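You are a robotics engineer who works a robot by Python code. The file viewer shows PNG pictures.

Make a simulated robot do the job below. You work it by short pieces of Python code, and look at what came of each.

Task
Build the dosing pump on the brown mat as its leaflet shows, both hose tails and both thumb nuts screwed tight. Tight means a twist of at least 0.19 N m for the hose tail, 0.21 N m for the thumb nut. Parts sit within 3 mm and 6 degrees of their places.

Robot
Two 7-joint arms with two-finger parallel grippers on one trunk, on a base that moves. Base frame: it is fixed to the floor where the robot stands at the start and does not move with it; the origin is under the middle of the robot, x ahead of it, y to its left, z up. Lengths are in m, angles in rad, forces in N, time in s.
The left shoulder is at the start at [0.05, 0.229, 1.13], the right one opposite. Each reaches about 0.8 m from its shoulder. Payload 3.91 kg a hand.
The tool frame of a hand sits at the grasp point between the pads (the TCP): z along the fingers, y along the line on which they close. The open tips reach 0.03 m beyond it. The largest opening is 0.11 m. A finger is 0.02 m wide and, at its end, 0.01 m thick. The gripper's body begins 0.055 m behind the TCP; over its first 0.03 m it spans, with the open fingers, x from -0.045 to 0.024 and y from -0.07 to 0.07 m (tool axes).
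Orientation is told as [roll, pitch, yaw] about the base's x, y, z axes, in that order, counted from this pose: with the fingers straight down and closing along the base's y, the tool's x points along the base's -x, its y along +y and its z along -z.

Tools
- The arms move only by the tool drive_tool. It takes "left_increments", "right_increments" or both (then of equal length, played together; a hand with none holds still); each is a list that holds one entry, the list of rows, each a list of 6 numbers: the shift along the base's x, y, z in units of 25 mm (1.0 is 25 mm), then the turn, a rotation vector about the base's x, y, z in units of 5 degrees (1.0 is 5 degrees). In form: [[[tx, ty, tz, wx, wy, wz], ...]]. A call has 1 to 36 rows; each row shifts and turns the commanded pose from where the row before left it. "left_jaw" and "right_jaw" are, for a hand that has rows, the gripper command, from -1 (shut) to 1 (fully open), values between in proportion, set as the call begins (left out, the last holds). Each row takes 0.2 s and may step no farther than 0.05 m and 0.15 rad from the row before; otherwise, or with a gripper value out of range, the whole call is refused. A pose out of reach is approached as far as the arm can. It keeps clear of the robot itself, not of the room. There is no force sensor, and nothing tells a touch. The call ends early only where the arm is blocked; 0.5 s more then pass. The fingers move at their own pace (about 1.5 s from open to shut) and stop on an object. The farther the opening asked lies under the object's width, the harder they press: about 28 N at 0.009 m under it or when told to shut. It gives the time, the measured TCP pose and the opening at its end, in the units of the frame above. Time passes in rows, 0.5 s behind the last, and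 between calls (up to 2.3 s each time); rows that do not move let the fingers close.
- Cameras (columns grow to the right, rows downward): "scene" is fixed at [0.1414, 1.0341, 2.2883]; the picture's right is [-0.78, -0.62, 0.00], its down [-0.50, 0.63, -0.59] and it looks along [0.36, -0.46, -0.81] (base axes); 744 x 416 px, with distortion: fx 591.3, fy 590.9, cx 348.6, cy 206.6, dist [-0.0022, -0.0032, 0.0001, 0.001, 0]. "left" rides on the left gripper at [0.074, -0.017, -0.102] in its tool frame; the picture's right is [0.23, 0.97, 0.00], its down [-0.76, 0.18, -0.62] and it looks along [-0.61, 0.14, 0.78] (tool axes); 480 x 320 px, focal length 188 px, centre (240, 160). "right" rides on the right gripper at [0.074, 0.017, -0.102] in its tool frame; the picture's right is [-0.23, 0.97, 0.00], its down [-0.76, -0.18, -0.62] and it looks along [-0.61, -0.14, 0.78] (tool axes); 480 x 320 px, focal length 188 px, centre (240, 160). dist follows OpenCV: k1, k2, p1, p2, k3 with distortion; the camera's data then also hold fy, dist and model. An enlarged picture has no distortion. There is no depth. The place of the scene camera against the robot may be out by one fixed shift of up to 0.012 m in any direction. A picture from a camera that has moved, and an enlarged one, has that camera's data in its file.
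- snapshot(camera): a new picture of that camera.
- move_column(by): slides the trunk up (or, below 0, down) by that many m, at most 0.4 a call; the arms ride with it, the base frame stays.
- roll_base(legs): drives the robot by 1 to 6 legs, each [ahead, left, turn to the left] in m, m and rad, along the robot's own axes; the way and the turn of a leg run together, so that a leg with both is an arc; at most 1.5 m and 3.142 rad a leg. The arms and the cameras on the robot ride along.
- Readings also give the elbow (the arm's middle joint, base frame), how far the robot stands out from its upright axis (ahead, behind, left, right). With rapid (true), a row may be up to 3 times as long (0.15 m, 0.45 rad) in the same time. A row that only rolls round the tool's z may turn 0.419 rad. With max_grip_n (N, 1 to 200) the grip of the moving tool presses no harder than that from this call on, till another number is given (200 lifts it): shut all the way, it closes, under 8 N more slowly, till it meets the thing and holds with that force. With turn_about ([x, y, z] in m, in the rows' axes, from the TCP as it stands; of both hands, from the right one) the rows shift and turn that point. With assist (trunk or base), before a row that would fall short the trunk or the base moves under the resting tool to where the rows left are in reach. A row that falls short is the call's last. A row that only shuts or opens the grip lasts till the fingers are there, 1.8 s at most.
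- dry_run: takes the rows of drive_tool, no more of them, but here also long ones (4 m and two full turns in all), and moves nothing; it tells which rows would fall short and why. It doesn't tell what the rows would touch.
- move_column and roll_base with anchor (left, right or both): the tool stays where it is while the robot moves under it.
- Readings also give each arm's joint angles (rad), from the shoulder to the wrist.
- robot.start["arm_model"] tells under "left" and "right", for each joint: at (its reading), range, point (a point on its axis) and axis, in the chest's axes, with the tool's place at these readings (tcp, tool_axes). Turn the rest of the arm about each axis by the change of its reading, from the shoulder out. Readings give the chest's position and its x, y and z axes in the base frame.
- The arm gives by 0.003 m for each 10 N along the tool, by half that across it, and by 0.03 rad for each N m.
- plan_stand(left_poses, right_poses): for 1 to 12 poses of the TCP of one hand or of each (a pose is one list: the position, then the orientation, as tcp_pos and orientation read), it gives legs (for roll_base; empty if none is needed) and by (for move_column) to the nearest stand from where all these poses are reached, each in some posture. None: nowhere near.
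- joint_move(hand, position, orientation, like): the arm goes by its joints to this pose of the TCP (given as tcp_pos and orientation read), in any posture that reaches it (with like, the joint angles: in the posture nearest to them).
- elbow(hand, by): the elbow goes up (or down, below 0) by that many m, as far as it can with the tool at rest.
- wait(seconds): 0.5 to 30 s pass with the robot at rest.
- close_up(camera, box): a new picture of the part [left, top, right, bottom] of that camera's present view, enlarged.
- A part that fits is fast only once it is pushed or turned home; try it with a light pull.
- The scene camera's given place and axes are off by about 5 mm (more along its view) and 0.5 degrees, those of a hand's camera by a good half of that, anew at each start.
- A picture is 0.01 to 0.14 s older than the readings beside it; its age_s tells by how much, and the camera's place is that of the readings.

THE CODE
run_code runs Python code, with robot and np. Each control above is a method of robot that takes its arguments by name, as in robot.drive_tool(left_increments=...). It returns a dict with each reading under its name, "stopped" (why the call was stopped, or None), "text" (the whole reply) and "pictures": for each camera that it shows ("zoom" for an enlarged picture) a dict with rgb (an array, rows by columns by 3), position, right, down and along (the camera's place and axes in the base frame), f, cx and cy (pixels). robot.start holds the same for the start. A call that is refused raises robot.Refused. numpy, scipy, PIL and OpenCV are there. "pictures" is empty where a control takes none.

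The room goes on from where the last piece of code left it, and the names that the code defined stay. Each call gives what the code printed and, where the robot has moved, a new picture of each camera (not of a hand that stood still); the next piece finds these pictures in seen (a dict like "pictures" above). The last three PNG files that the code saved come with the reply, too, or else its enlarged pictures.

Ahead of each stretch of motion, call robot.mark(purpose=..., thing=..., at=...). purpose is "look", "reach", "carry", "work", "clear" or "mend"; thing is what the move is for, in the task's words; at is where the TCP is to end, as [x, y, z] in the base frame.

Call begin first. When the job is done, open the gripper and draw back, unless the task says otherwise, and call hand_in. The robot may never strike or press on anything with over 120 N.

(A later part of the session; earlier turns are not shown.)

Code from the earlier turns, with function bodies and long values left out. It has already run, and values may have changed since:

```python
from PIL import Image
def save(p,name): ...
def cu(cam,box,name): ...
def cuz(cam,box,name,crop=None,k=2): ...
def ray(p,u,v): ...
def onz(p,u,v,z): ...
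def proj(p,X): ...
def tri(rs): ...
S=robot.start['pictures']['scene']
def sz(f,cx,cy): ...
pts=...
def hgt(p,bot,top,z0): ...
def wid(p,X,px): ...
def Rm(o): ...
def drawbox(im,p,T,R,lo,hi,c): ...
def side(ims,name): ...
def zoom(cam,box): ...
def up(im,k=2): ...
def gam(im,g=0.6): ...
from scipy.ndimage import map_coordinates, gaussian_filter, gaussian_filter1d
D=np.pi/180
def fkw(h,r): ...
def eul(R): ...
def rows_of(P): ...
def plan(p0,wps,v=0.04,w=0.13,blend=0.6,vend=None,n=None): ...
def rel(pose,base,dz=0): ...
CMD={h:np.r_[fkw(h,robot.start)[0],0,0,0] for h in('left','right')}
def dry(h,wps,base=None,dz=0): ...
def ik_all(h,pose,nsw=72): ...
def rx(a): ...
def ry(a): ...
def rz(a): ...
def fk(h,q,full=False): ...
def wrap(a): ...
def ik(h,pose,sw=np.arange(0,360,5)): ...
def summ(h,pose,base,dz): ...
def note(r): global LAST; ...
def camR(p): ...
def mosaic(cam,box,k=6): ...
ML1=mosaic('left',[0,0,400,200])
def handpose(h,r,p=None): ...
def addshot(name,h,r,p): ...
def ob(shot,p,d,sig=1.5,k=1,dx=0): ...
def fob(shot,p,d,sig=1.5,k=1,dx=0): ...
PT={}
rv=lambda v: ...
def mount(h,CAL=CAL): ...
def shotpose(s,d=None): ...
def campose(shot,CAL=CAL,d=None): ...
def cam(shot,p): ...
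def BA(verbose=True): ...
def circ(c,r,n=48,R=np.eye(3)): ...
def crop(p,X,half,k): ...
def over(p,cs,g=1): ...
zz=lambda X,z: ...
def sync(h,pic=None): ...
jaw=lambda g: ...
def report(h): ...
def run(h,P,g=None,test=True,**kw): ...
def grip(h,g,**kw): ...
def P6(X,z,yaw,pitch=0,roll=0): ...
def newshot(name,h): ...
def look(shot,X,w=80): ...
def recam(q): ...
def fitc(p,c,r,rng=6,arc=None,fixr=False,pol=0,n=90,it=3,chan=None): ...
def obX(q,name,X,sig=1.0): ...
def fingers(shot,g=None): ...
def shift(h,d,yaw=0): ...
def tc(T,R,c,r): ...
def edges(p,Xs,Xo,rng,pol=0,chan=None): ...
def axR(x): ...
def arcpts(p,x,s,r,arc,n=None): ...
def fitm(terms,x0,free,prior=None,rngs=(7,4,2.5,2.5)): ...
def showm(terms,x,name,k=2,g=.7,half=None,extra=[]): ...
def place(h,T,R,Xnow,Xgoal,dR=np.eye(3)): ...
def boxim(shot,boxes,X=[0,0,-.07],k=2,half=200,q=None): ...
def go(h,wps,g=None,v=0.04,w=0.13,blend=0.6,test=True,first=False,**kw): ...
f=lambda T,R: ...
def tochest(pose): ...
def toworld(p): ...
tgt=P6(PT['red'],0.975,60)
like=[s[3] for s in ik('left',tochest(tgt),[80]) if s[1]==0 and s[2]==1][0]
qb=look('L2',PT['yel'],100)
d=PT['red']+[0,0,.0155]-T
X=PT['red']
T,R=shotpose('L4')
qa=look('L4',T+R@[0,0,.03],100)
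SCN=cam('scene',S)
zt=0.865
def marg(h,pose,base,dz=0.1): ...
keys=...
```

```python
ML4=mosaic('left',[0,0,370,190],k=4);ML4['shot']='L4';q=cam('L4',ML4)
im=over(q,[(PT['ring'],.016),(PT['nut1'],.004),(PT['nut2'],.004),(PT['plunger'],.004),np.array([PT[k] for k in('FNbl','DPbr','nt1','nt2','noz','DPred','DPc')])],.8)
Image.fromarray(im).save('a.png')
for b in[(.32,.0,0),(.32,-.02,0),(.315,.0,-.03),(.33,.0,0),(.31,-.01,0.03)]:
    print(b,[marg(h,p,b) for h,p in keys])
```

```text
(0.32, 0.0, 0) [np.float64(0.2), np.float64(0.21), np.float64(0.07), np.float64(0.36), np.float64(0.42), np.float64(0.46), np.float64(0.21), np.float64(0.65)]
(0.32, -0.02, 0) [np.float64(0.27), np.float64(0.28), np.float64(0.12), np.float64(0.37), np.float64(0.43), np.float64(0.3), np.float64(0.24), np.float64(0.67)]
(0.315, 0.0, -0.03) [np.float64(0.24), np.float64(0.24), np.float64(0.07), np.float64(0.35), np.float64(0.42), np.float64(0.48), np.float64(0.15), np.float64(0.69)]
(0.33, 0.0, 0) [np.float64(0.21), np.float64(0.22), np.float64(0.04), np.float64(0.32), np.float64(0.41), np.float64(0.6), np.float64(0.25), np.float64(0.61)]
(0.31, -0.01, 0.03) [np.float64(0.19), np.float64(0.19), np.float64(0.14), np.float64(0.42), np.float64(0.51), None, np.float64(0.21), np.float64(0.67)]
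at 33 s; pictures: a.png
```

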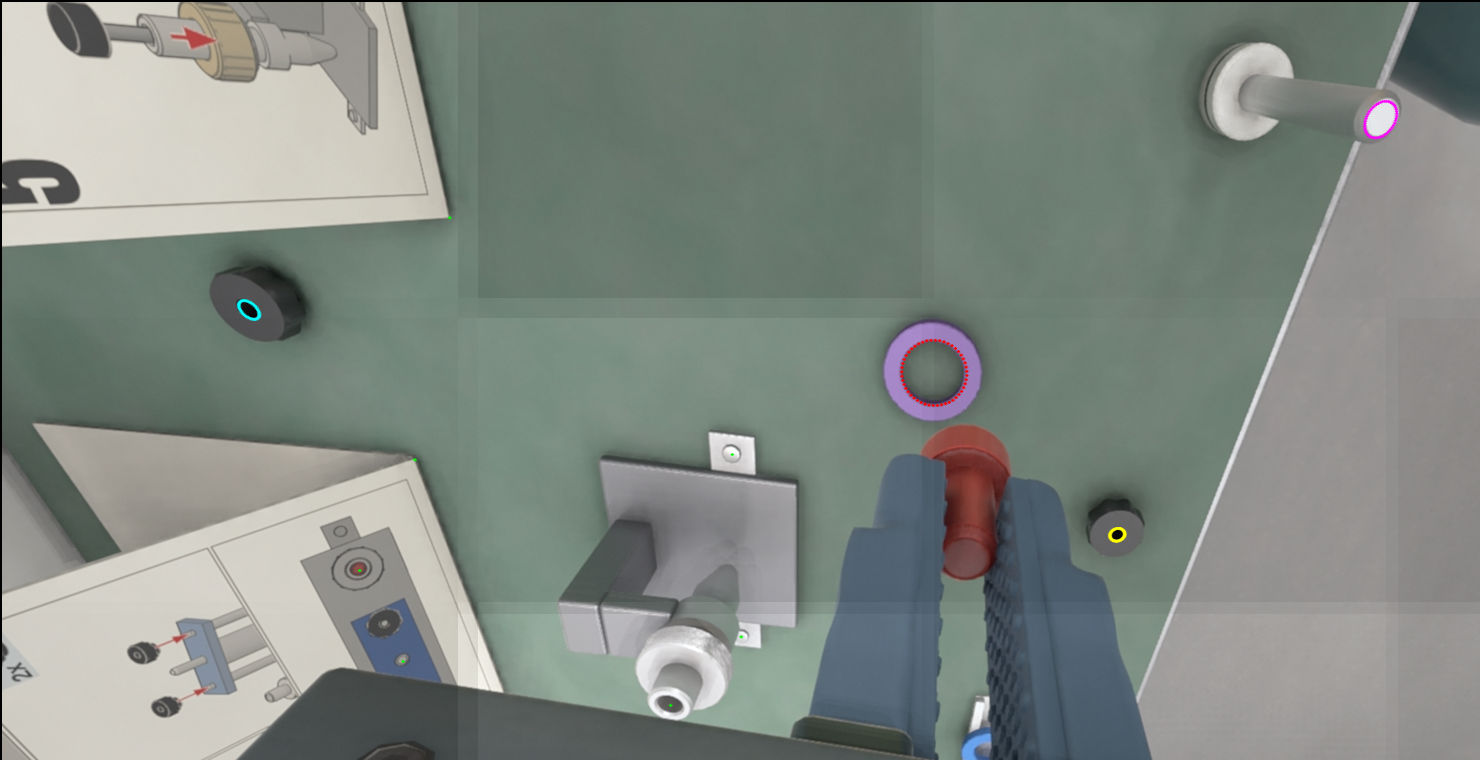

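```python
ob('L4',ML4,dict(ring=(933,371),nut1=(1117,535),nut2=(249,310),plunger=(1380,119),FNbl=(449,217),DPbr=(414,459),nt1=(731,453),noz=(670,704),DPred=(358,569),DPc=(402,659),DPback=(35,424)),1.2)
ob('L1',ML1,dict(DPback=(1412,1068)),2)
r=note(robot.roll_base(legs=[[0.037,-0.228,0.0]]));print(r['text'])
newshot('L5','left');newshot('R10','right')
for h,s in(('left','L5'),('right','R10')):
    T,R=shotpose(s);e=eul(R);CMD[h]=np.r_[T,e];print(h,CMD[h].round(4))
```

```text
t: 35.6
left_tcp_pos: [0.6982, 0.2149, 1.1396]
left_orientation: [-0.002, -0.001, 1.393]
left_finger_gap: 0.0105
left_joint angles: [1.635, 1.007, -1.295, 2.082, -1.374, 1.838, -0.637]
left_elbow: [0.5545, 0.4676, 1.2482]
right_tcp_pos: [0.6161, -0.4419, 1.069]
right_orientation: [0.0, 0.001, -0.7]
right_finger_gap: 0.0199
right_joint angles: [1.847, 1.733, -1.709, 2.178, -1.529, 1.707, -1.991]
right_elbow: [0.3406, -0.5534, 1.219]
trunk travel left (down, up): [-0.449, 0.054]
robot x, y, heading: [0.3216, -0.0126, -0.005]
stands out: [0.437, 0.295, 0.546, 0.598]
chest position: [0.3198, -0.0146, 1.2284]
chest axes: [[1.0, -0.003, -0.0002], [0.003, 1.0, 0.0004], [0.0002, -0.0005, 1.0]]
left [ 6.9840e-01  2.1580e-01  1.1397e+00 -1.5000e-03 -4.0000e-04  1.3935e+00]
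right [ 6.1580e-01 -4.4210e-01  1.0694e+00 -1.0000e-04  1.3000e-03 -7.0040e-01]
at 36 s; pictures: scene, right, left
```

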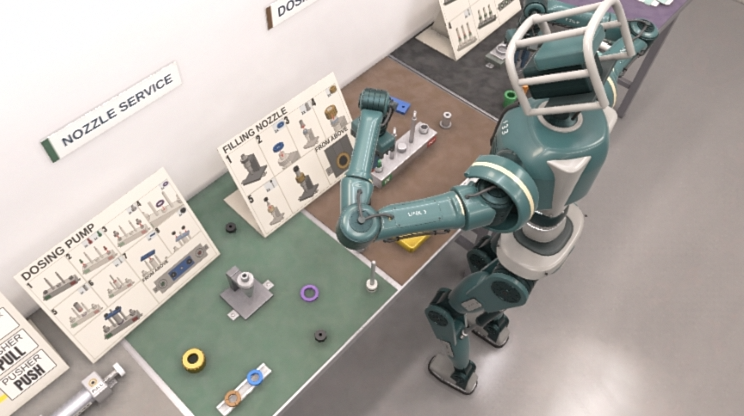

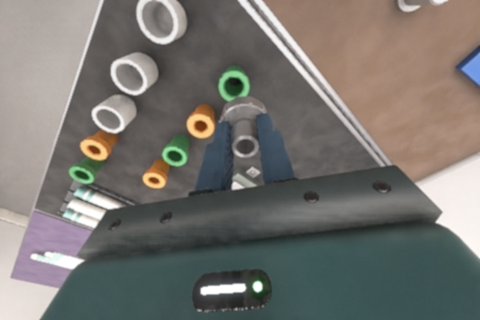

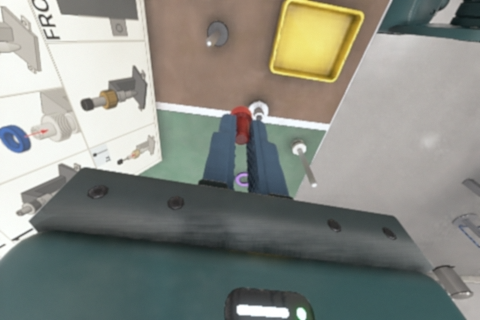

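```python
q1=look('L5',PT['tailA'],80);q2=look('L5',PT['plunger']-[0,0,.05],100)
side([up(over(q1,[(PT['tailA'],.0067)]),1.5),up(over(q2,[(PT['plunger'],.004)]),1.5)],'b.png')
X=PT['OUT']
r=go('left',[P6([.70,-.03],1.125,85),P6(X+[-.005,-.005,0],1.09,85),P6(X,1.05,85),P6(X,0.995,85)],v=[.04,.04,.03,.025])
newshot('L6','left');T,R=shotpose('L6')
qa=look('L6',T+R@[0,0,.055],100);qs=look('scene',T+R@[0,0,.05])
cs=[tc(T,R,[0,0,.014],.0042),tc(T,R,[0,0,.038],.0098),tc(T,R,[0,0,.049],.0098),(X,.0116),(zz(X,.9075),.015)]
side([up(over(qa,cs,.7),1.5),over(crop(qs,T+R@[0,0,.05],60,4),cs,.7)],'a.png')
```

```text
16 rows left t 39.1 stopped None T [ 0.7473 -0.1403  0.9952] err mm [-0.2 -0.7  0.2] rot err mrad [-1.2  2.4  1. ] gap 0.0105 q [1.515, -0.136, -1.642, 1.25, -1.602, 1.491, -0.264] chest [0.3204, -0.0154, 1.2274]
at 39 s; pictures: scene, left, b.png, a.png
```

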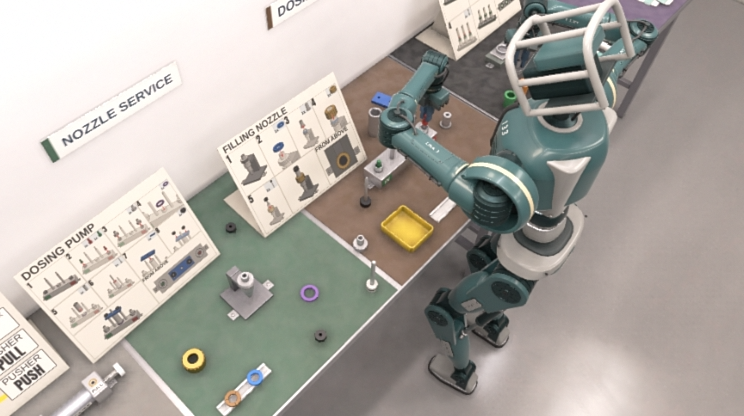

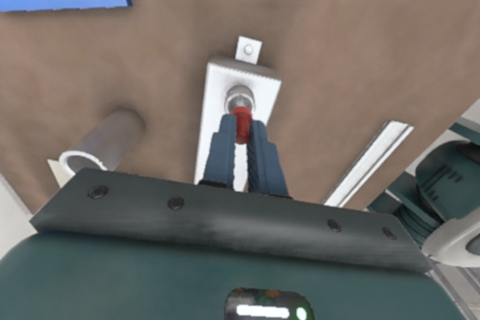

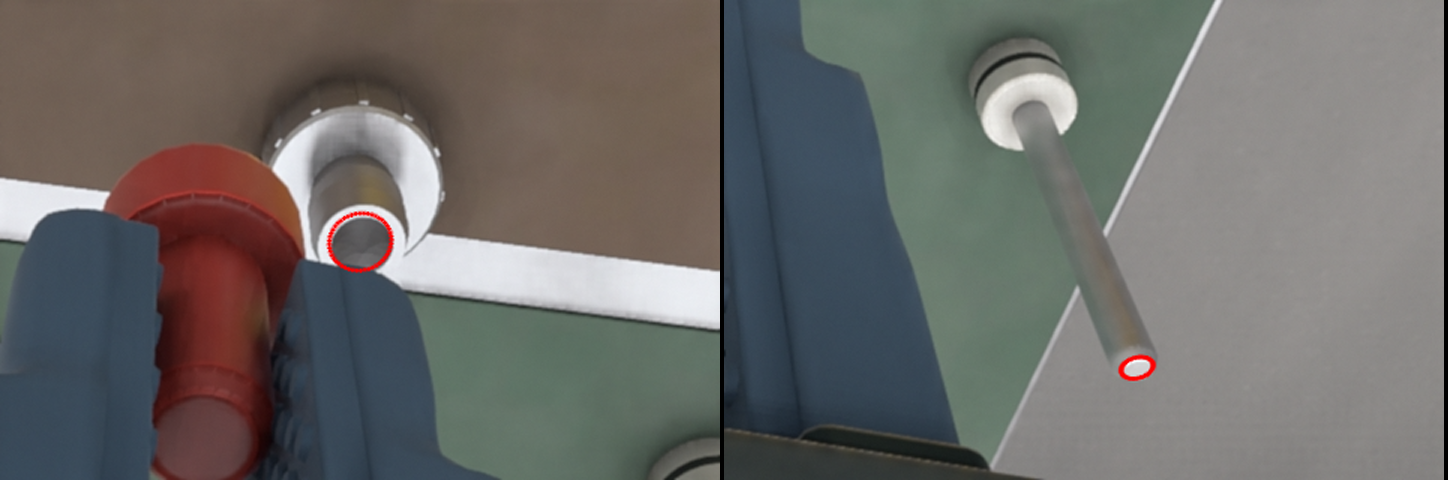

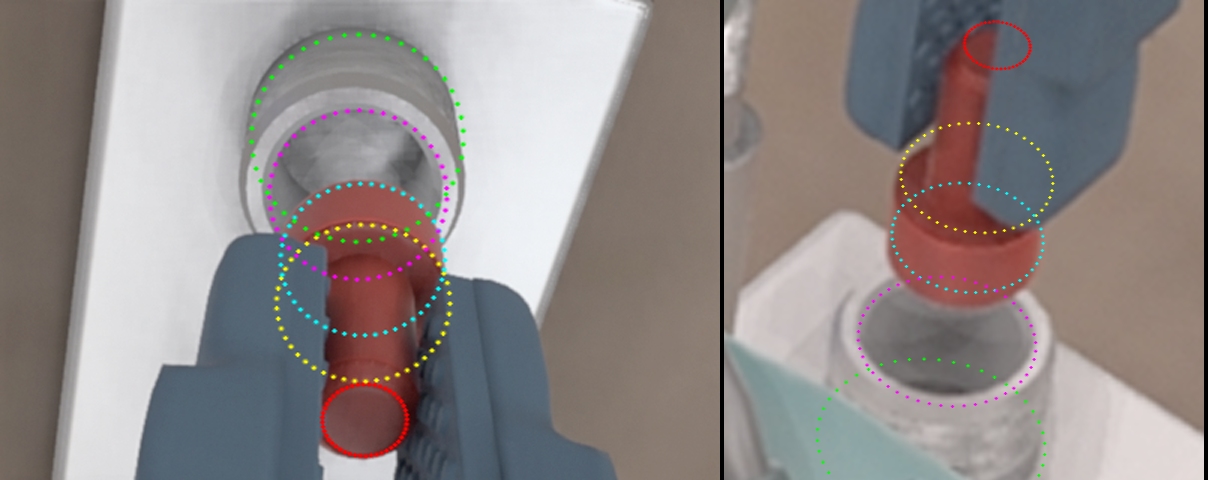

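```python
ob('L5',q1,dict(tailA=(362,243)),1.2,1.5);ob('L5',q2,dict(plunger=(1137,368)),1.2,1.5,724)
x1=fitm([(qa,0,.0116,(-90,90),1),(qa,0,.0136,(-90,90),-1),(qa,.0195,.015,(-70,70),1)],[*PT['OUT']+[.0008,-.0005,0],0,0],[0,1,2],rngs=(4,3,2))
x2=fitm([(qs,0,.0116,(-110,110),1),(qs,0,.0136,(-100,100),-1)],[*PT['OUT']+[.0008,-.0005,0],0,0],[0,1],rngs=(2,1.5))
obX(qa,'OUT',x1[:3]);obX(qs,'OUT',x2[:3],.7)
qc=look('L6',PT['cyl'],80);side([up(over(qc,[(PT['cyl'],.016),(PT['cyl'],.02)]),1.5)],'b.png')
sd=BA();print(PT['OUT'].round(4));qa=recam(qa);qs=recam(qs);T,R=shotpose('L6')
RC=(2,-1,-1)
tv=[(qa,0,.0042,(-180,180),1,RC),(qa,.024,.0099,(-60,60),0),(qa,.035,.0099,(-55,55),-1,RC),(qs,.035,.0099,(-75,75),-1,RC),(qs,.024,.0099,(-60,30),0)]
xv=fitm(tv,[*(T+R@[0,0,.0145]),0,0],[0,1,2,3,4],rngs=(4,3,2.5,2.5));showm(tv,xv,'a.png')
foot=xv[:3]-axR(xv)[:,2]*.035;print(foot.round(4),(R.T@(xv[:3]-T)*1e3).round(1),(R.T@(foot-T)*1e3).round(1))
```

```text
fit [ 0.7485 -0.1408  0.9278  0.      0.    ] med res [0.3, 0.05, 0.45]
  fit [ 0.7487 -0.141   0.9266  0.      0.    ] med res [0.18, 0.11]
rms 0.39
left [-3.9 -0.5  2.7 -2.9 -0.7  0.9] +- [0.3 0.2 1.  1.3 1.  1. ]
right [-0.4 -3.3 -1.2 -3.5 -0.8 -4.4] +- [0.4 0.3 1.  1.7 1.5 1.3]
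scene [-0.9 -4.9 -5.1 -2.1  6.3 -3.3] +- [3.  2.4 3.3 2.1 1.7 1. ]
fin [-0.2  0.9 -0.2] +- [0.1 0.1 0.9]
  outlier R1 OUT [-0.5  2.5]
[ 0.7484 -0.1404  0.9267]
  fit [ 0.7474 -0.1388  0.9787 -0.0203  0.0054] med res [0.3, 0.85, 0.23, 0.24, 0.26]
[ 0.7472 -0.1395  0.9438] [-1.2 -0.2 16.2] [-0.5 -0.1 51.2]
at 39 s; pictures: b.png, a.png
```

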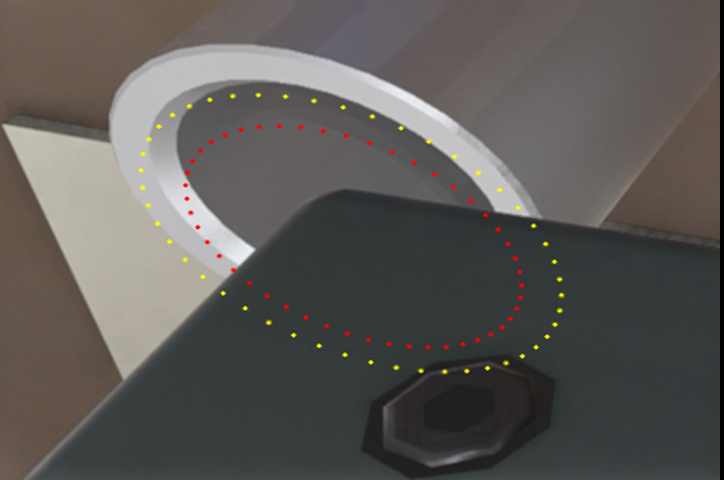

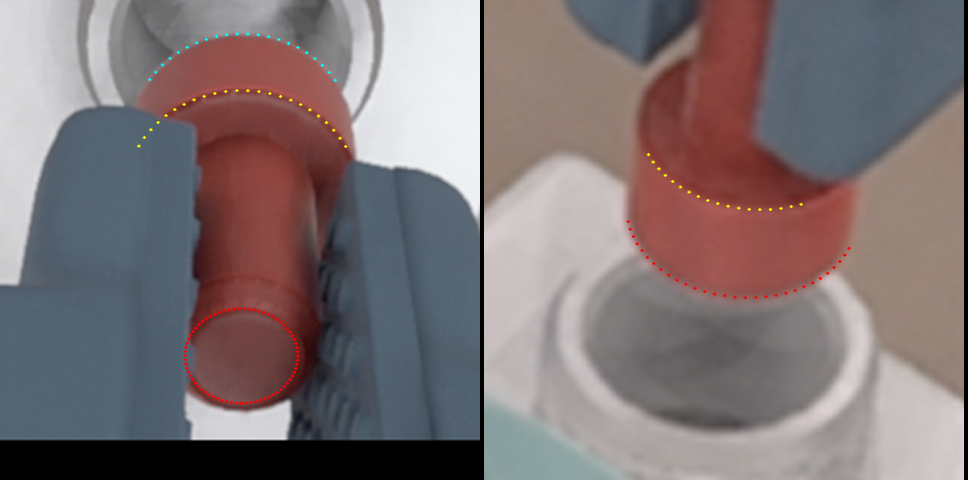

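```python
c,r_,e=fitc(recam(qc),onz(recam(qc),(325)/1.5,185/1.5,PT['cyl'][2]),.0205,rng=12,arc=[-170,-20],pol=-1);print(c,r_,e)
r=go('left',[shift('left',[.0012,-.0007,-.010]),shift('left',[.0012,-.0007,-.036])],v=.008,blend=.4)
newshot('L7','left');T,R=shotpose('L7');X=PT['OUT']
qa=look('L7',X,80);qs=look('scene',X)
cs=[tc(T,R,[-.001,0,.016],.0042),(X,.0116),(zz(X,.9075),.015)]
side([up(over(qa,cs,.7),1.5),over(crop(qs,X,60,4),cs,.7)],'a.png')
```

```text
[ 0.88756377 -0.07416422  0.95969446] 0.02055188727313747 0.12560469797642876
7 rows left t 40.8 stopped None T [ 0.7495 -0.1409  0.9602] err mm [ 0.7 -0.6  1.2] rot err mrad [-0.6  2.2  0.4] gap 0.0105 q [1.459, -0.15, -1.688, 1.211, -1.639, 1.438, -0.283] chest [0.3203, -0.0154, 1.2275]
at 41 s; pictures: scene, left, a.png
```

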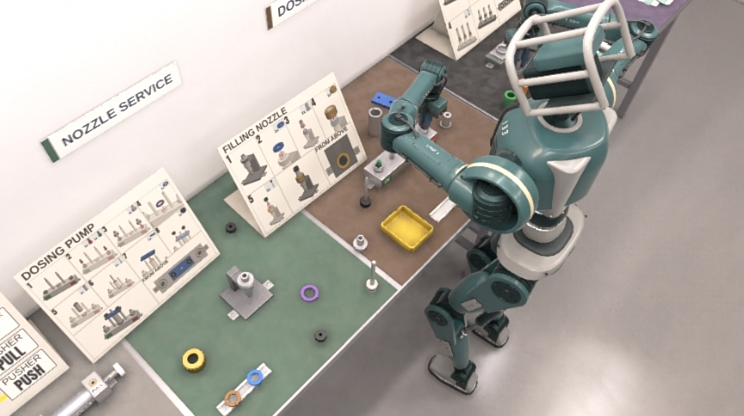

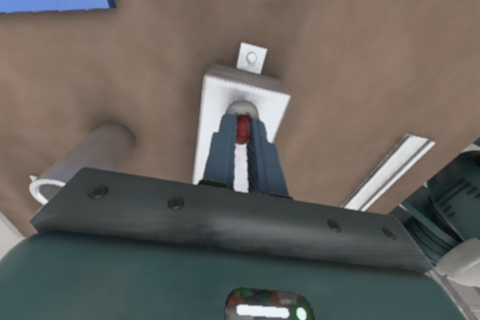

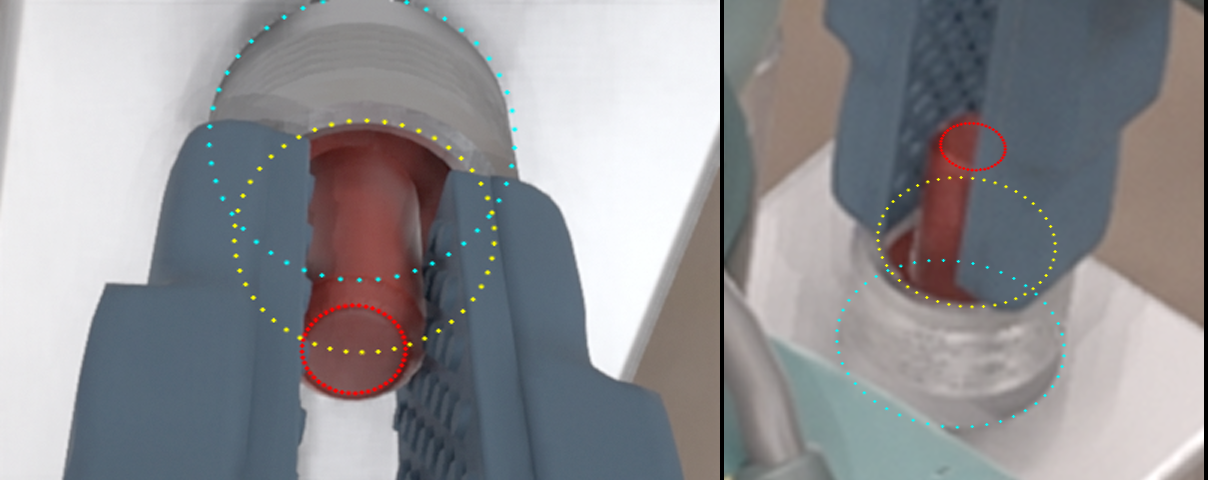

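```python
obX(recam(qc),'cyl',c,1.5)
robot.mark(purpose='clear',thing='red valve',at=[0.7485,-0.141,1.06])
r=go('left',[P6(CMD['left'],1.06,85)],g=0.044,v=.035,blend=.5,first=True)
robot.mark(purpose='reach',thing='hose tail',at=[0.658,0.303,0.913])
r=go('left',[P6([.70,-.12],1.11,88),P6([.655,.20],1.11,125),P6(PT['tailA'],1.05,140),P6(PT['tailA'],0.965,140)])
newshot('L8','left');T,R=shotpose('L8');X=PT['tailA']
qa=look('L8',X-[0,0,.015],100);qs=look('scene',PT['OUT'])
side([up(over(qa,[(X,.0067),(X-[0,0,.026],.02),(X-[0,0,.041],.02),fingers('L8')],.8),1.5),over(crop(qs,PT['OUT'],60,4),[(zz(PT['OUT'],.944),.004),(PT['OUT'],.0116)],.7)],'a.png')
```

```text
6 rows left t 42.7 stopped None T [ 0.7498 -0.1413  1.0599] err mm [ 1.1 -1.  -0.1] rot err mrad [-0.7  2.4  1.5] gap 0.0435 q [1.621, -0.138, -1.56, 1.241, -1.524, 1.59, -0.272] chest [0.3204, -0.0154, 1.2274]
18 rows left t 46.6 stopped None T [0.6583 0.3023 0.9628] err mm [-0.5 -0.8 -2.2] rot err mrad [-0.8 -0.4 -2.4] gap 0.0435 q [1.325, 1.368, -1.593, 2.206, -1.768, 1.389, 0.159] chest [0.3201, -0.0153, 1.231]
at 47 s; pictures: scene, left, a.png
```

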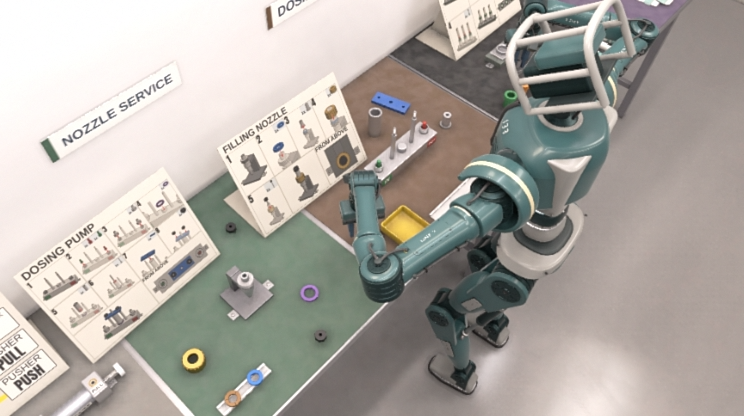

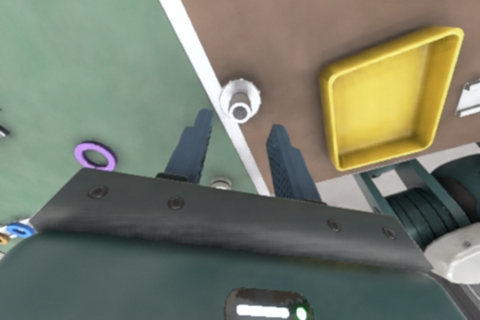

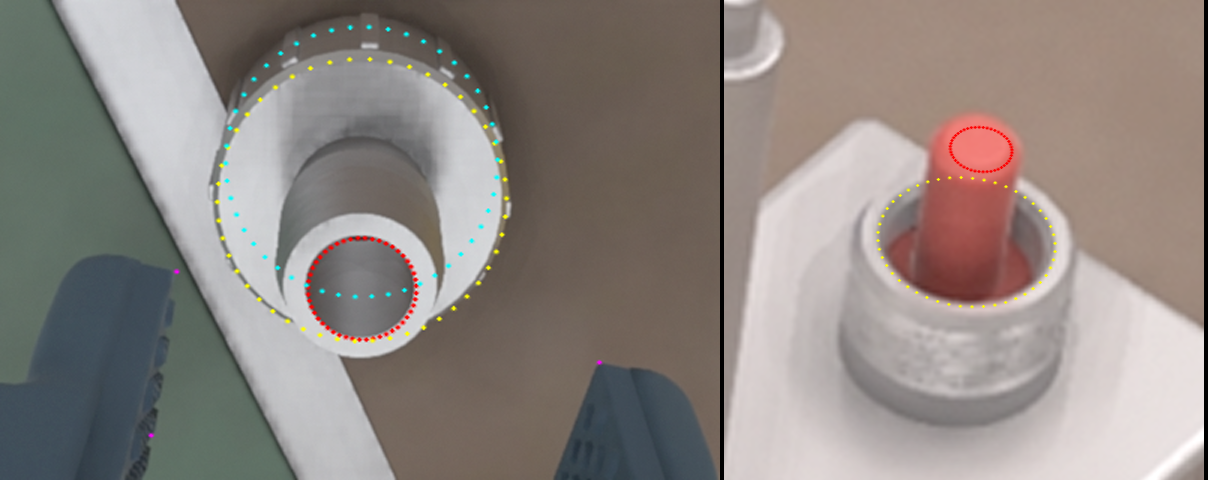

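```python
tt=[(qa,0,.0067,(-180,180),1),(qa,0,.0094,(-100,100),-1)]
xt=fitm(tt,[*X,0,0],[0,1],rngs=(4,3,2));obX(qa,'tailA',xt[:3]);sd=BA(False);T,R=shotpose('L8');print(PT['tailA'].round(4))
d=PT['tailA']+[0,0,.0065]-T;print(d)
r=go('left',[shift('left',d)],v=0.025,blend=0.4)
r=grip('left',0.0)
newshot('L9','left');T,R=shotpose('L9');q9=look('L9',T+R@[0,0,.03],110);print('tail in tool',(R.T@(PT['tailA']-T)*1e3).round(1))
side([up(over(q9,f(T,R),.8),1.5)],'b.png')
robot.mark(purpose='carry',thing='hose tail',at=[0.7484,-0.1404,0.972])
X=PT['OUT']
r=go('right',[P6([.735,-.19],1.07,-40),P6(X,1.05,-42),P6(X,1.003,-42)],v=[.04,.03,.02])
newshot('R11','right');T,R=shotpose('R11')
qa=look('R11',T+R@[0,0,.055],120);qs=look('scene',T+R@[0,0,.05])
f=lambda T,R:[tc(T,R,[0,0,.006],.0067),tc(T,R,[0,0,.006+.026],.02),tc(T,R,[0,0,.006+.042],.02)]
cs=f(T,R)+[(X,.0136),(zz(X,.9075),.015)]
side([up(over(qa,cs,.7),1.5),over(crop(qs,T+R@[0,0,.05],80,3),cs,.7)],'a.png')
```

```text
fit [0.6592 0.3032 0.9062 0.     0.    ] med res [0.25, 0.26]
[0.6589 0.3031 0.9061]
[ 0.00099875  0.00074764 -0.0501978 ]
4 rows left t 47.7 stopped None T [0.66   0.3039 0.9155] err mm [0.3 0.  0.7] rot err mrad [ 0.1 -2.  -2.4] gap 0.0435 q [1.342, 1.326, -1.759, 2.149, -1.852, 1.26, 0.175] chest [0.3207, -0.0151, 1.2266]
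1 rows left t 48.5 stopped None T [0.6596 0.3036 0.9154] err mm [-0.2 -0.2  0.6] rot err mrad [ 0.5 -1.2 -2.3] gap 0.02 q [1.34, 1.326, -1.758, 2.15, -1.852, 1.262, 0.176] chest [0.3208, -0.0151, 1.2266]
tail in tool [0.4 0.5 9.5]
14 rows right t 51.6 stopped None T [ 0.7479 -0.1405  1.0024] err mm [-0.4 -0.2 -0.6] rot err mrad [ 0.9  1.4 -0.9] gap 0.0199 q [1.646, 0.635, -1.778, 1.873, -1.56, 1.398, -1.18] chest [0.3206, -0.0145, 1.2286]
at 52 s; pictures: scene, right, left, b.png, a.png
```

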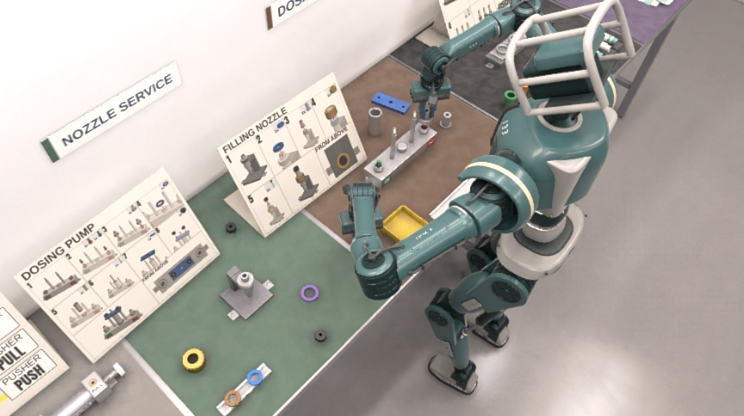

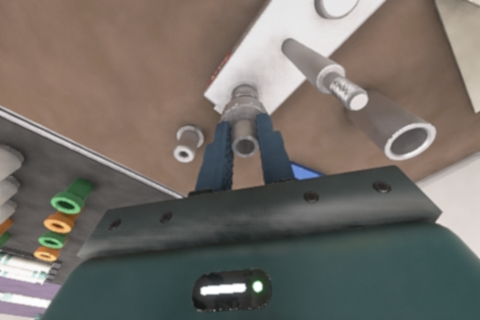

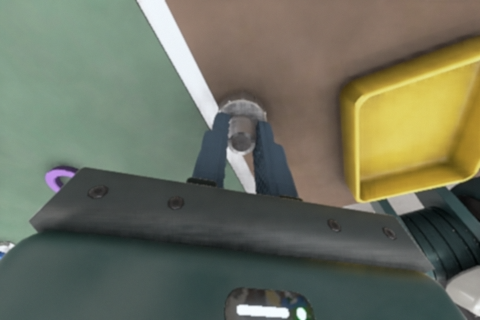

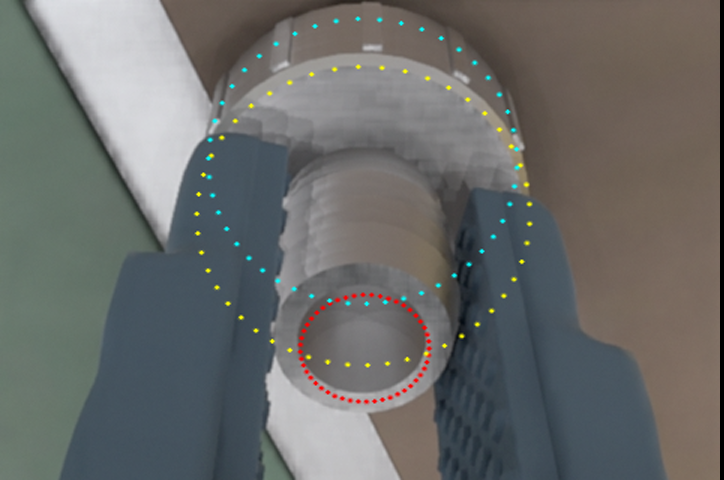

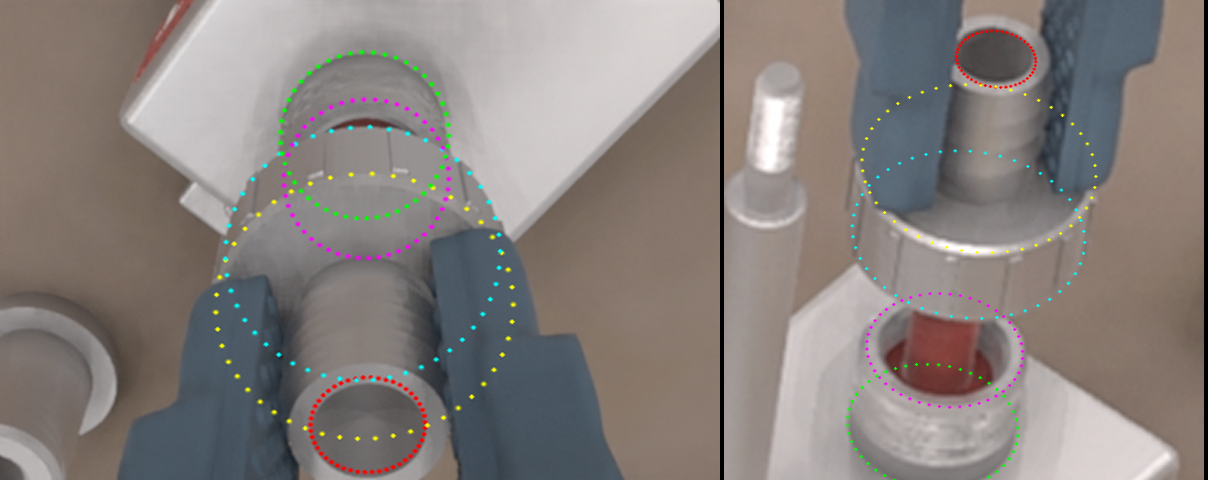

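```python
q2=look('R11',PT['st2']-[0,0,.012],90);q3=look('R11',PT['cyl'],80)
side([up(over(q2,[(PT['st2'],.003),(PT['sh2'],.0065)]),1.5),up(over(q3,[(PT['cyl'],.017),(PT['cyl'],.0205)]),1.5)],'b.png')
x1=fitm([(qa,0,.0136,(-60,60),-1),(qa,.0195,.015,(-70,70),1)],[*PT['OUT'],0,0],[0,1],rngs=(3,2))
x2=fitm([(qs,0,.0116,(-100,100),1),(qs,0,.0136,(-100,100),-1)],[*PT['OUT'],0,0],[0,1],rngs=(2,1.5))
tt=[(qa,0,.0067,(-180,180),1),(qs,0,.0067,(-180,180),1),(qa,lambda x:x[5],lambda x:x[7],(-45,45),-1),(qs,lambda x:x[5],lambda x:x[7],(-50,60),-1),(qa,lambda x:x[6],lambda x:x[8],(-40,40),0),(qs,lambda x:x[6],lambda x:x[8],(-60,60),0)]
xt=fitm(tt,[*(T+R@[0,0,.006]),0,0,.026,.042,.0195,.02],[0,1,2,3,4,5,6,7,8],rngs=(3,2,2),prior=lambda x:[(x[7]-.0195)/.0003,(x[8]-.02)/.0003,x[3]/.01,x[4]/.01]);showm(tt,xt,'a.png')
print((R.T@(xt[:3]-T)*1e3).round(1),'foot',(xt[:3]-axR(xt)[:,2]*xt[6]).round(4))
```

```text
fit [ 0.7483 -0.1407  0.9268  0.      0.    ] med res [0.0, 0.21]
  fit [ 0.7487 -0.1408  0.9268  0.      0.    ] med res [0.21, 0.02]
  fit [ 0.7485 -0.1421  0.997   0.0037  0.0029  0.0274  0.0436  0.0202  0.0202] med res [0.2, 0.28, 0.27, 0.24, 0.19, 0.21]
[-0.8 -0.1  6. ] foot [ 0.7484 -0.1419  0.9534]
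at 52 s; pictures: b.png, a.png
```

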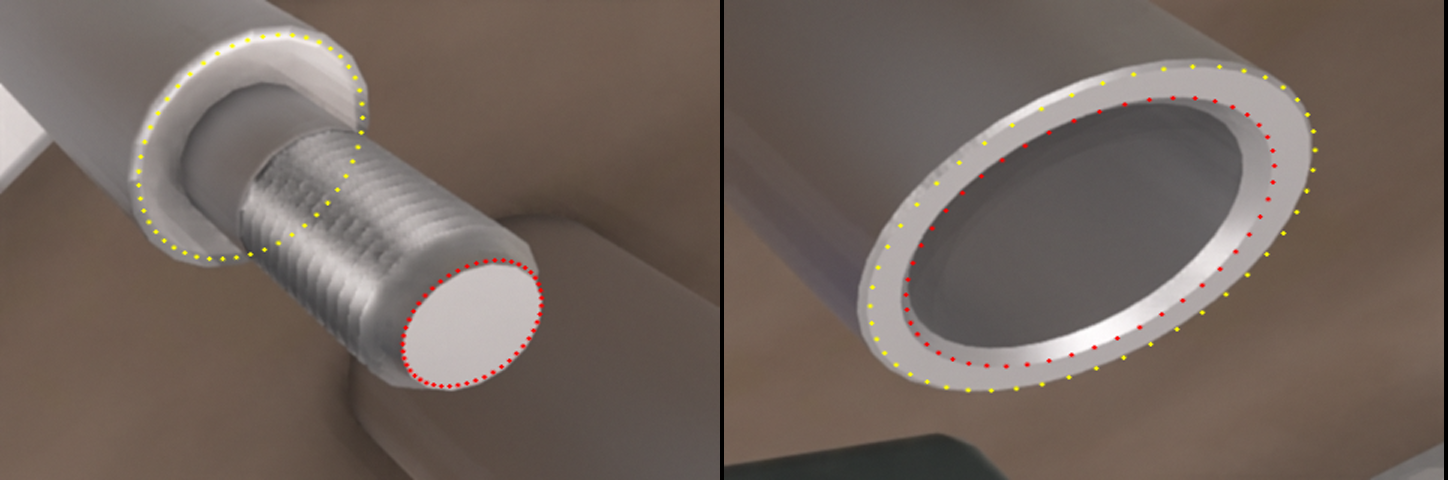

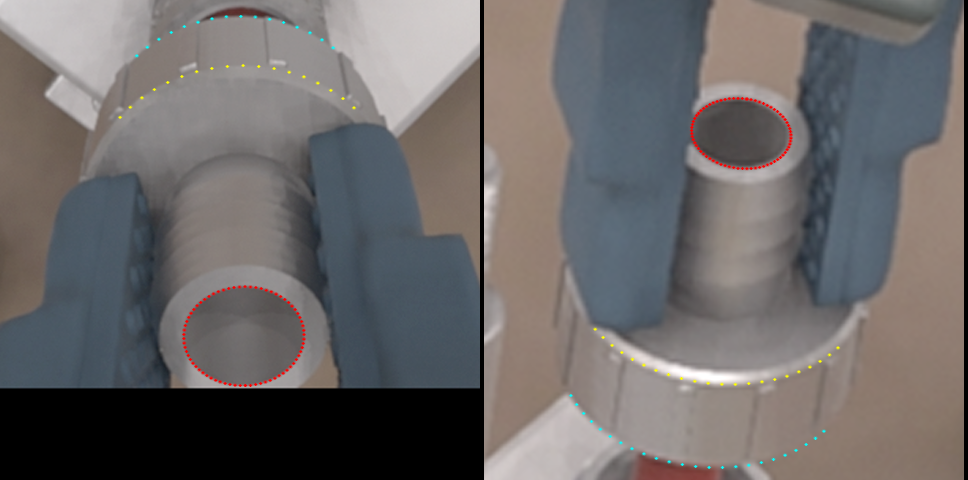

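```python
ob('R11',q2,dict(st2=(473,326),sh2=(249,146)),1.5,1.5);ob('R11',q3,dict(cyl=(1085,225)),3,1.5,724);obX(qa,'OUT',x1[:3]);obX(qs,'OUT',x2[:3],.7)
tailT=R.T@(xt[:3]-T)
r=go('right',[shift('right',[.0001,.0012,-.006]),shift('right',[.0001,.0012,-.031])],v=.008,blend=.4)
def tailfit(shot,x0,name='a.png',scene=True,free=[0,1,2,3,4]):
    qa=look(shot,np.array(x0[:3])-[0,0,.028],120);tt=[(qa,0,.0067,(-180,180),1),(qa,.0274,.0202,(-40,40),-1),(qa,.0436,.0202,(-40,40),0)]
    if scene:
        qs=look('scene',np.array(x0[:3])-[0,0,.028]);tt+=[(qs,.0274,.0202,(-50,60),-1),(qs,.0436,.0202,(-60,60),0)]
    x=fitm(tt,x0,free,rngs=(5,3,2),prior=lambda x:[x[3]/.02,x[4]/.02])
    X=PT['OUT'] if x0[1]<0 else PT['IN']
    cs=[(x[:3],.0067),arcpts(qa,x,.0274,.0202,(-180,180)),arcpts(qa,x,.0436,.0202,(-180,180)),(zz(X,.9075),.015)]
    side([up(over(qa,cs,.7),1.5)]+([over(crop(qs,x[:3]-[0,0,.028],80,3),cs,.7)] if scene else []),name)
    return x,qa
newshot('R12','right');T,R=shotpose('R12');xt,qa=tailfit('R12',[*(T+R@tailT),0,0])
```

```text
6 rows right t 53.1 stopped None T [ 0.7481 -0.1398  0.9718] err mm [-0.3 -0.7 -0.2] rot err mrad [-0.2  3.2  0.9] gap 0.0195 q [1.588, 0.618, -1.808, 1.852, -1.618, 1.349, -1.175] chest [0.3201, -0.015, 1.2285]
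  fit [ 7.483e-01 -1.407e-01  9.658e-01  4.500e-03  1.000e-04] med res [0.15, 0.02, 0.22, 0.57, 0.27]
at 53 s; pictures: scene, right, a.png
```

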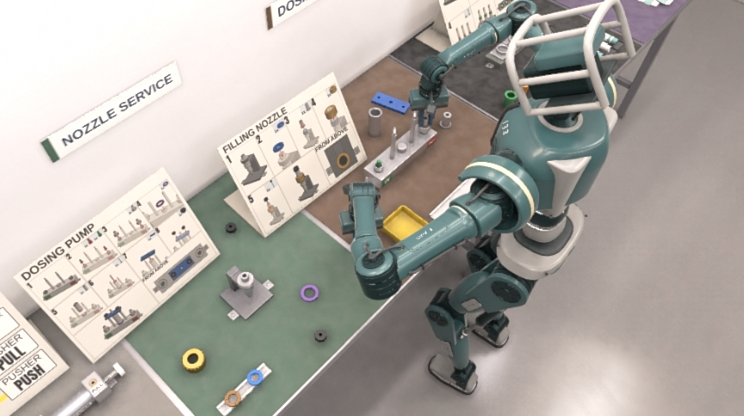

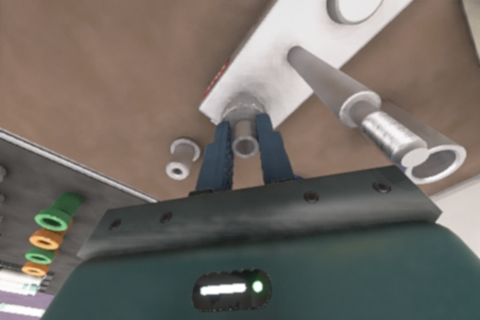

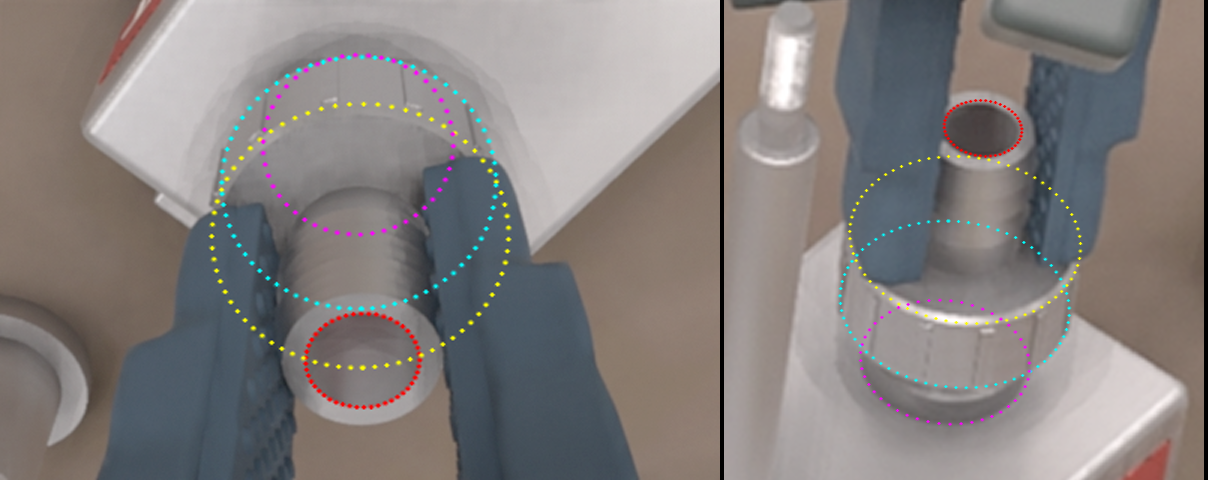

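```python
r=go('right',[shift('right',[0,0,-.004])],v=.004,blend=.3)
newshot('R13','right');T,R=shotpose('R13');xt,qa=tailfit('R13',[*(T+R@tailT),0,0])
```

```text
3 rows right t 53.9 stopped None T [ 0.7475 -0.14    0.971 ] err mm [-1.  -0.9  3. ] rot err mrad [0.4 1.9 0.8] gap 0.0194 q [1.587, 0.62, -1.808, 1.852, -1.62, 1.349, -1.176] chest [0.3185, -0.0145, 1.2272]
  fit [ 0.7478 -0.1406  0.9656 -0.0013  0.001 ] med res [0.06, 0.02, 0.16, 0.53, 0.53]
at 54 s; pictures: scene, a.png
```

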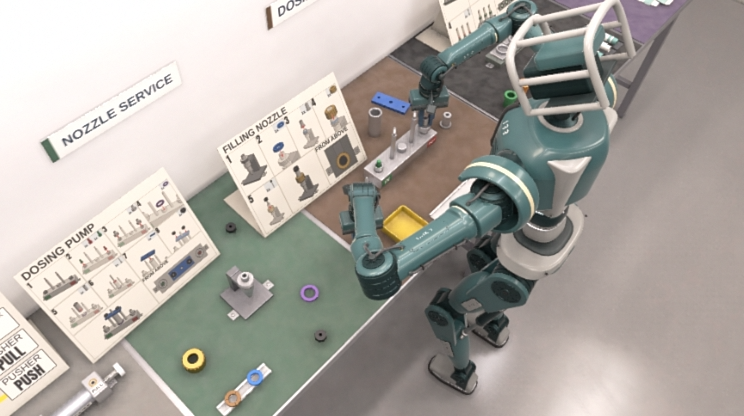

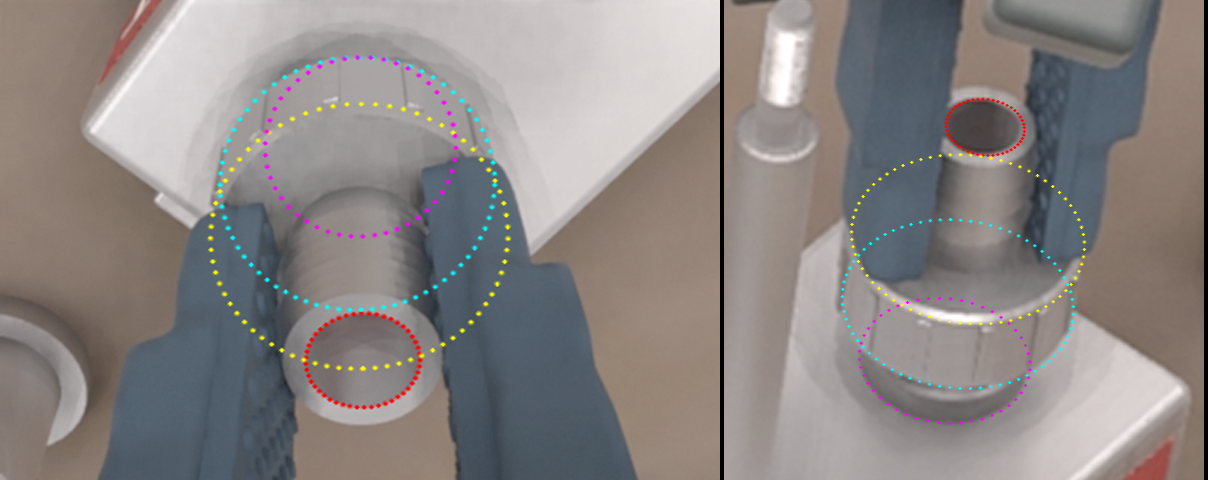

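```python
def turnP(h,yaw1,dz=0,off=(0,0),step=.2,p0=None):
    p0=CMD[h].copy() if p0 is None else p0;o=np.r_[off[0],off[1],0];A=p0[:3]+Rm(p0[3:])@o
    dy=yaw1*D-p0[5];n=int(np.ceil(abs(dy)/step))+1
    wts=np.r_[.5,np.ones(n-2),.5] if n>2 else np.ones(n);s=np.r_[0,np.cumsum(wts)/wts.sum()];P=[]
    for u in s:
        p=p0.copy();p[5]+=u*dy;p[:3]=A-Rm(p[3:])@o+[0,0,u*dz];P.append(p)
    return np.array(P)
robot.mark(purpose='work',thing='hose tail',at=[0.7484,-0.1404,0.97])
r=run('right',turnP('right',-148,0.0005,tailT[:2],step=.145))
newshot('R14','right');T,R=shotpose('R14');xt,qa=tailfit('R14',[*(T+R@tailT),0,0])
```

```text
14 rows right t 57.1 stopped None T [ 0.7493 -0.1407  0.97  ] err mm [-0.5 -1.2  1.5] rot err mrad [ 1.  -0.3  2.7] gap 0.0188 q [1.55, 0.623, -1.772, 1.845, -1.646, 1.37, 0.668] chest [0.3202, -0.0153, 1.2301]
  fit [ 0.7482 -0.1413  0.9647  0.004  -0.0017] med res [0.21, 0.29, 0.32, 0.84, 0.33]
at 57 s; pictures: scene, right, a.png
```

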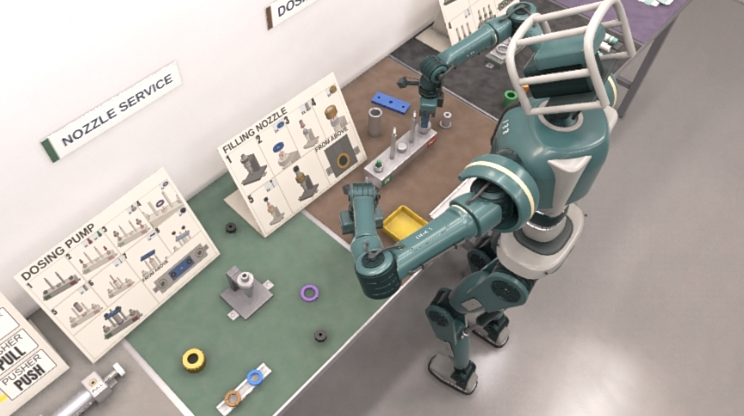

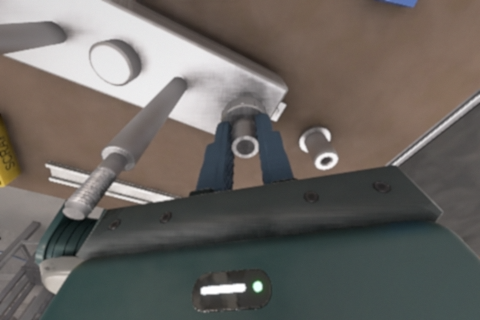

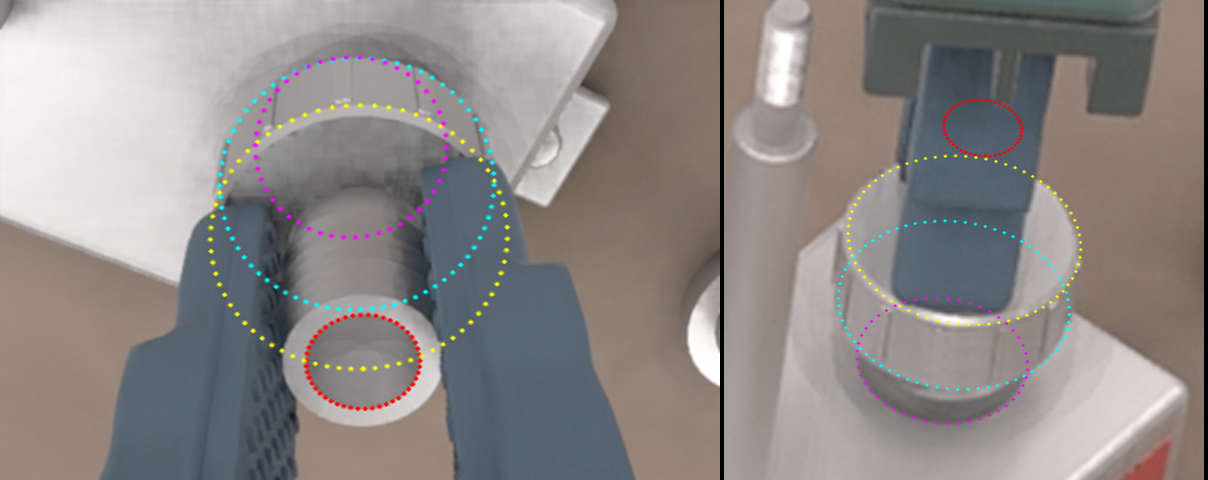

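```python
def ribs(shot,X,ztop,n=12):
    """angular place of the knurl ribs relative to the tool's x (deg), from the hand camera"""
    q=look(shot,zz(X,ztop-.033),80);T,R=shotpose(shot);o=q['position']-np.array(X);a0=np.arctan2(o[1],o[0])
    a=np.arange(-50,50,.25);g=q['rgb'].astype(float).mean(2);prof=0
    for s in np.arange(.031,.041,.001):
        U=proj(q,np.c_[X[0]+.0205*np.cos(a0+a*D),X[1]+.0205*np.sin(a0+a*D),np.full(len(a),ztop-s)])
        prof=prof+map_coordinates(g,[U[:,1],U[:,0]],order=1,mode='nearest')
    return q,a,prof/10
def tailz(X,z0):
    qs=look('scene',zz(X,z0-.03))
    x=fitm([(qs,.0436,.0202,(-60,60),-1)],[X[0],X[1],z0,0,0],[2],rngs=(3,2,1.5));return x[2],qs
def stroke(h,y0,y1,axis,z,gopen=.030,step=.3,**kw):
    p=CMD[h].copy();p[:2]=axis;p[2]=z;p[5]+=np.sign(y0*D-p[5])*.08
    P=np.vstack([CMD[h],CMD[h],turnP(h,y0,step=step,p0=p)])
    run(h,P,gopen)
    P=turnP(h,y1,step=step);return run(h,np.vstack([P[:1],P]),0.0,**kw)
AX={'right':np.array([.7488,-.1398])}
z1_,qs1=tailz(PT['OUT'],.965);qr1=ribs('R14',xt[:3],xt[2])
r=stroke('right',-42,-148,AX['right'],0.9722)
newshot('R15','right');z2_,qs2=tailz(PT['OUT'],.9645);qr2=ribs('R15',xt[:3],z2_)
side([up(gam(qr1[0]['rgb'],.8),1.2),up(gam(qr2[0]['rgb'],.8),1.2)],'a.png')
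side([crop(q,zz(PT['OUT'],.935),70,3.5)['rgb'] for q in(qs1,qs2)],'b.png')
```

```text
fit [ 0.7484 -0.1403  0.9652  0.      0.    ] med res [0.07]
9 rows right t 59.6 stopped None T [ 0.7492 -0.1398  0.9718] err mm [ 0.4 -0.  -0.4] rot err mrad [ 0.2 -0.7  0.9] gap 0.0303 q [1.587, 0.62, -1.81, 1.848, -1.621, 1.346, -1.178] chest [0.3197, -0.0139, 1.23]
9 rows right t 62.0 stopped None T [ 0.7484 -0.1406  0.9709] err mm [-0.4 -0.8 -1.3] rot err mrad [-2.   5.7 -4.1] gap 0.02 q [1.58, 0.623, -1.791, 1.85, -1.62, 1.367, 0.672] chest [0.3205, -0.0148, 1.2261]
  fit [ 0.7484 -0.1403  0.9641  0.      0.    ] med res [0.12]
at 62 s; pictures: scene, a.png, b.png
```

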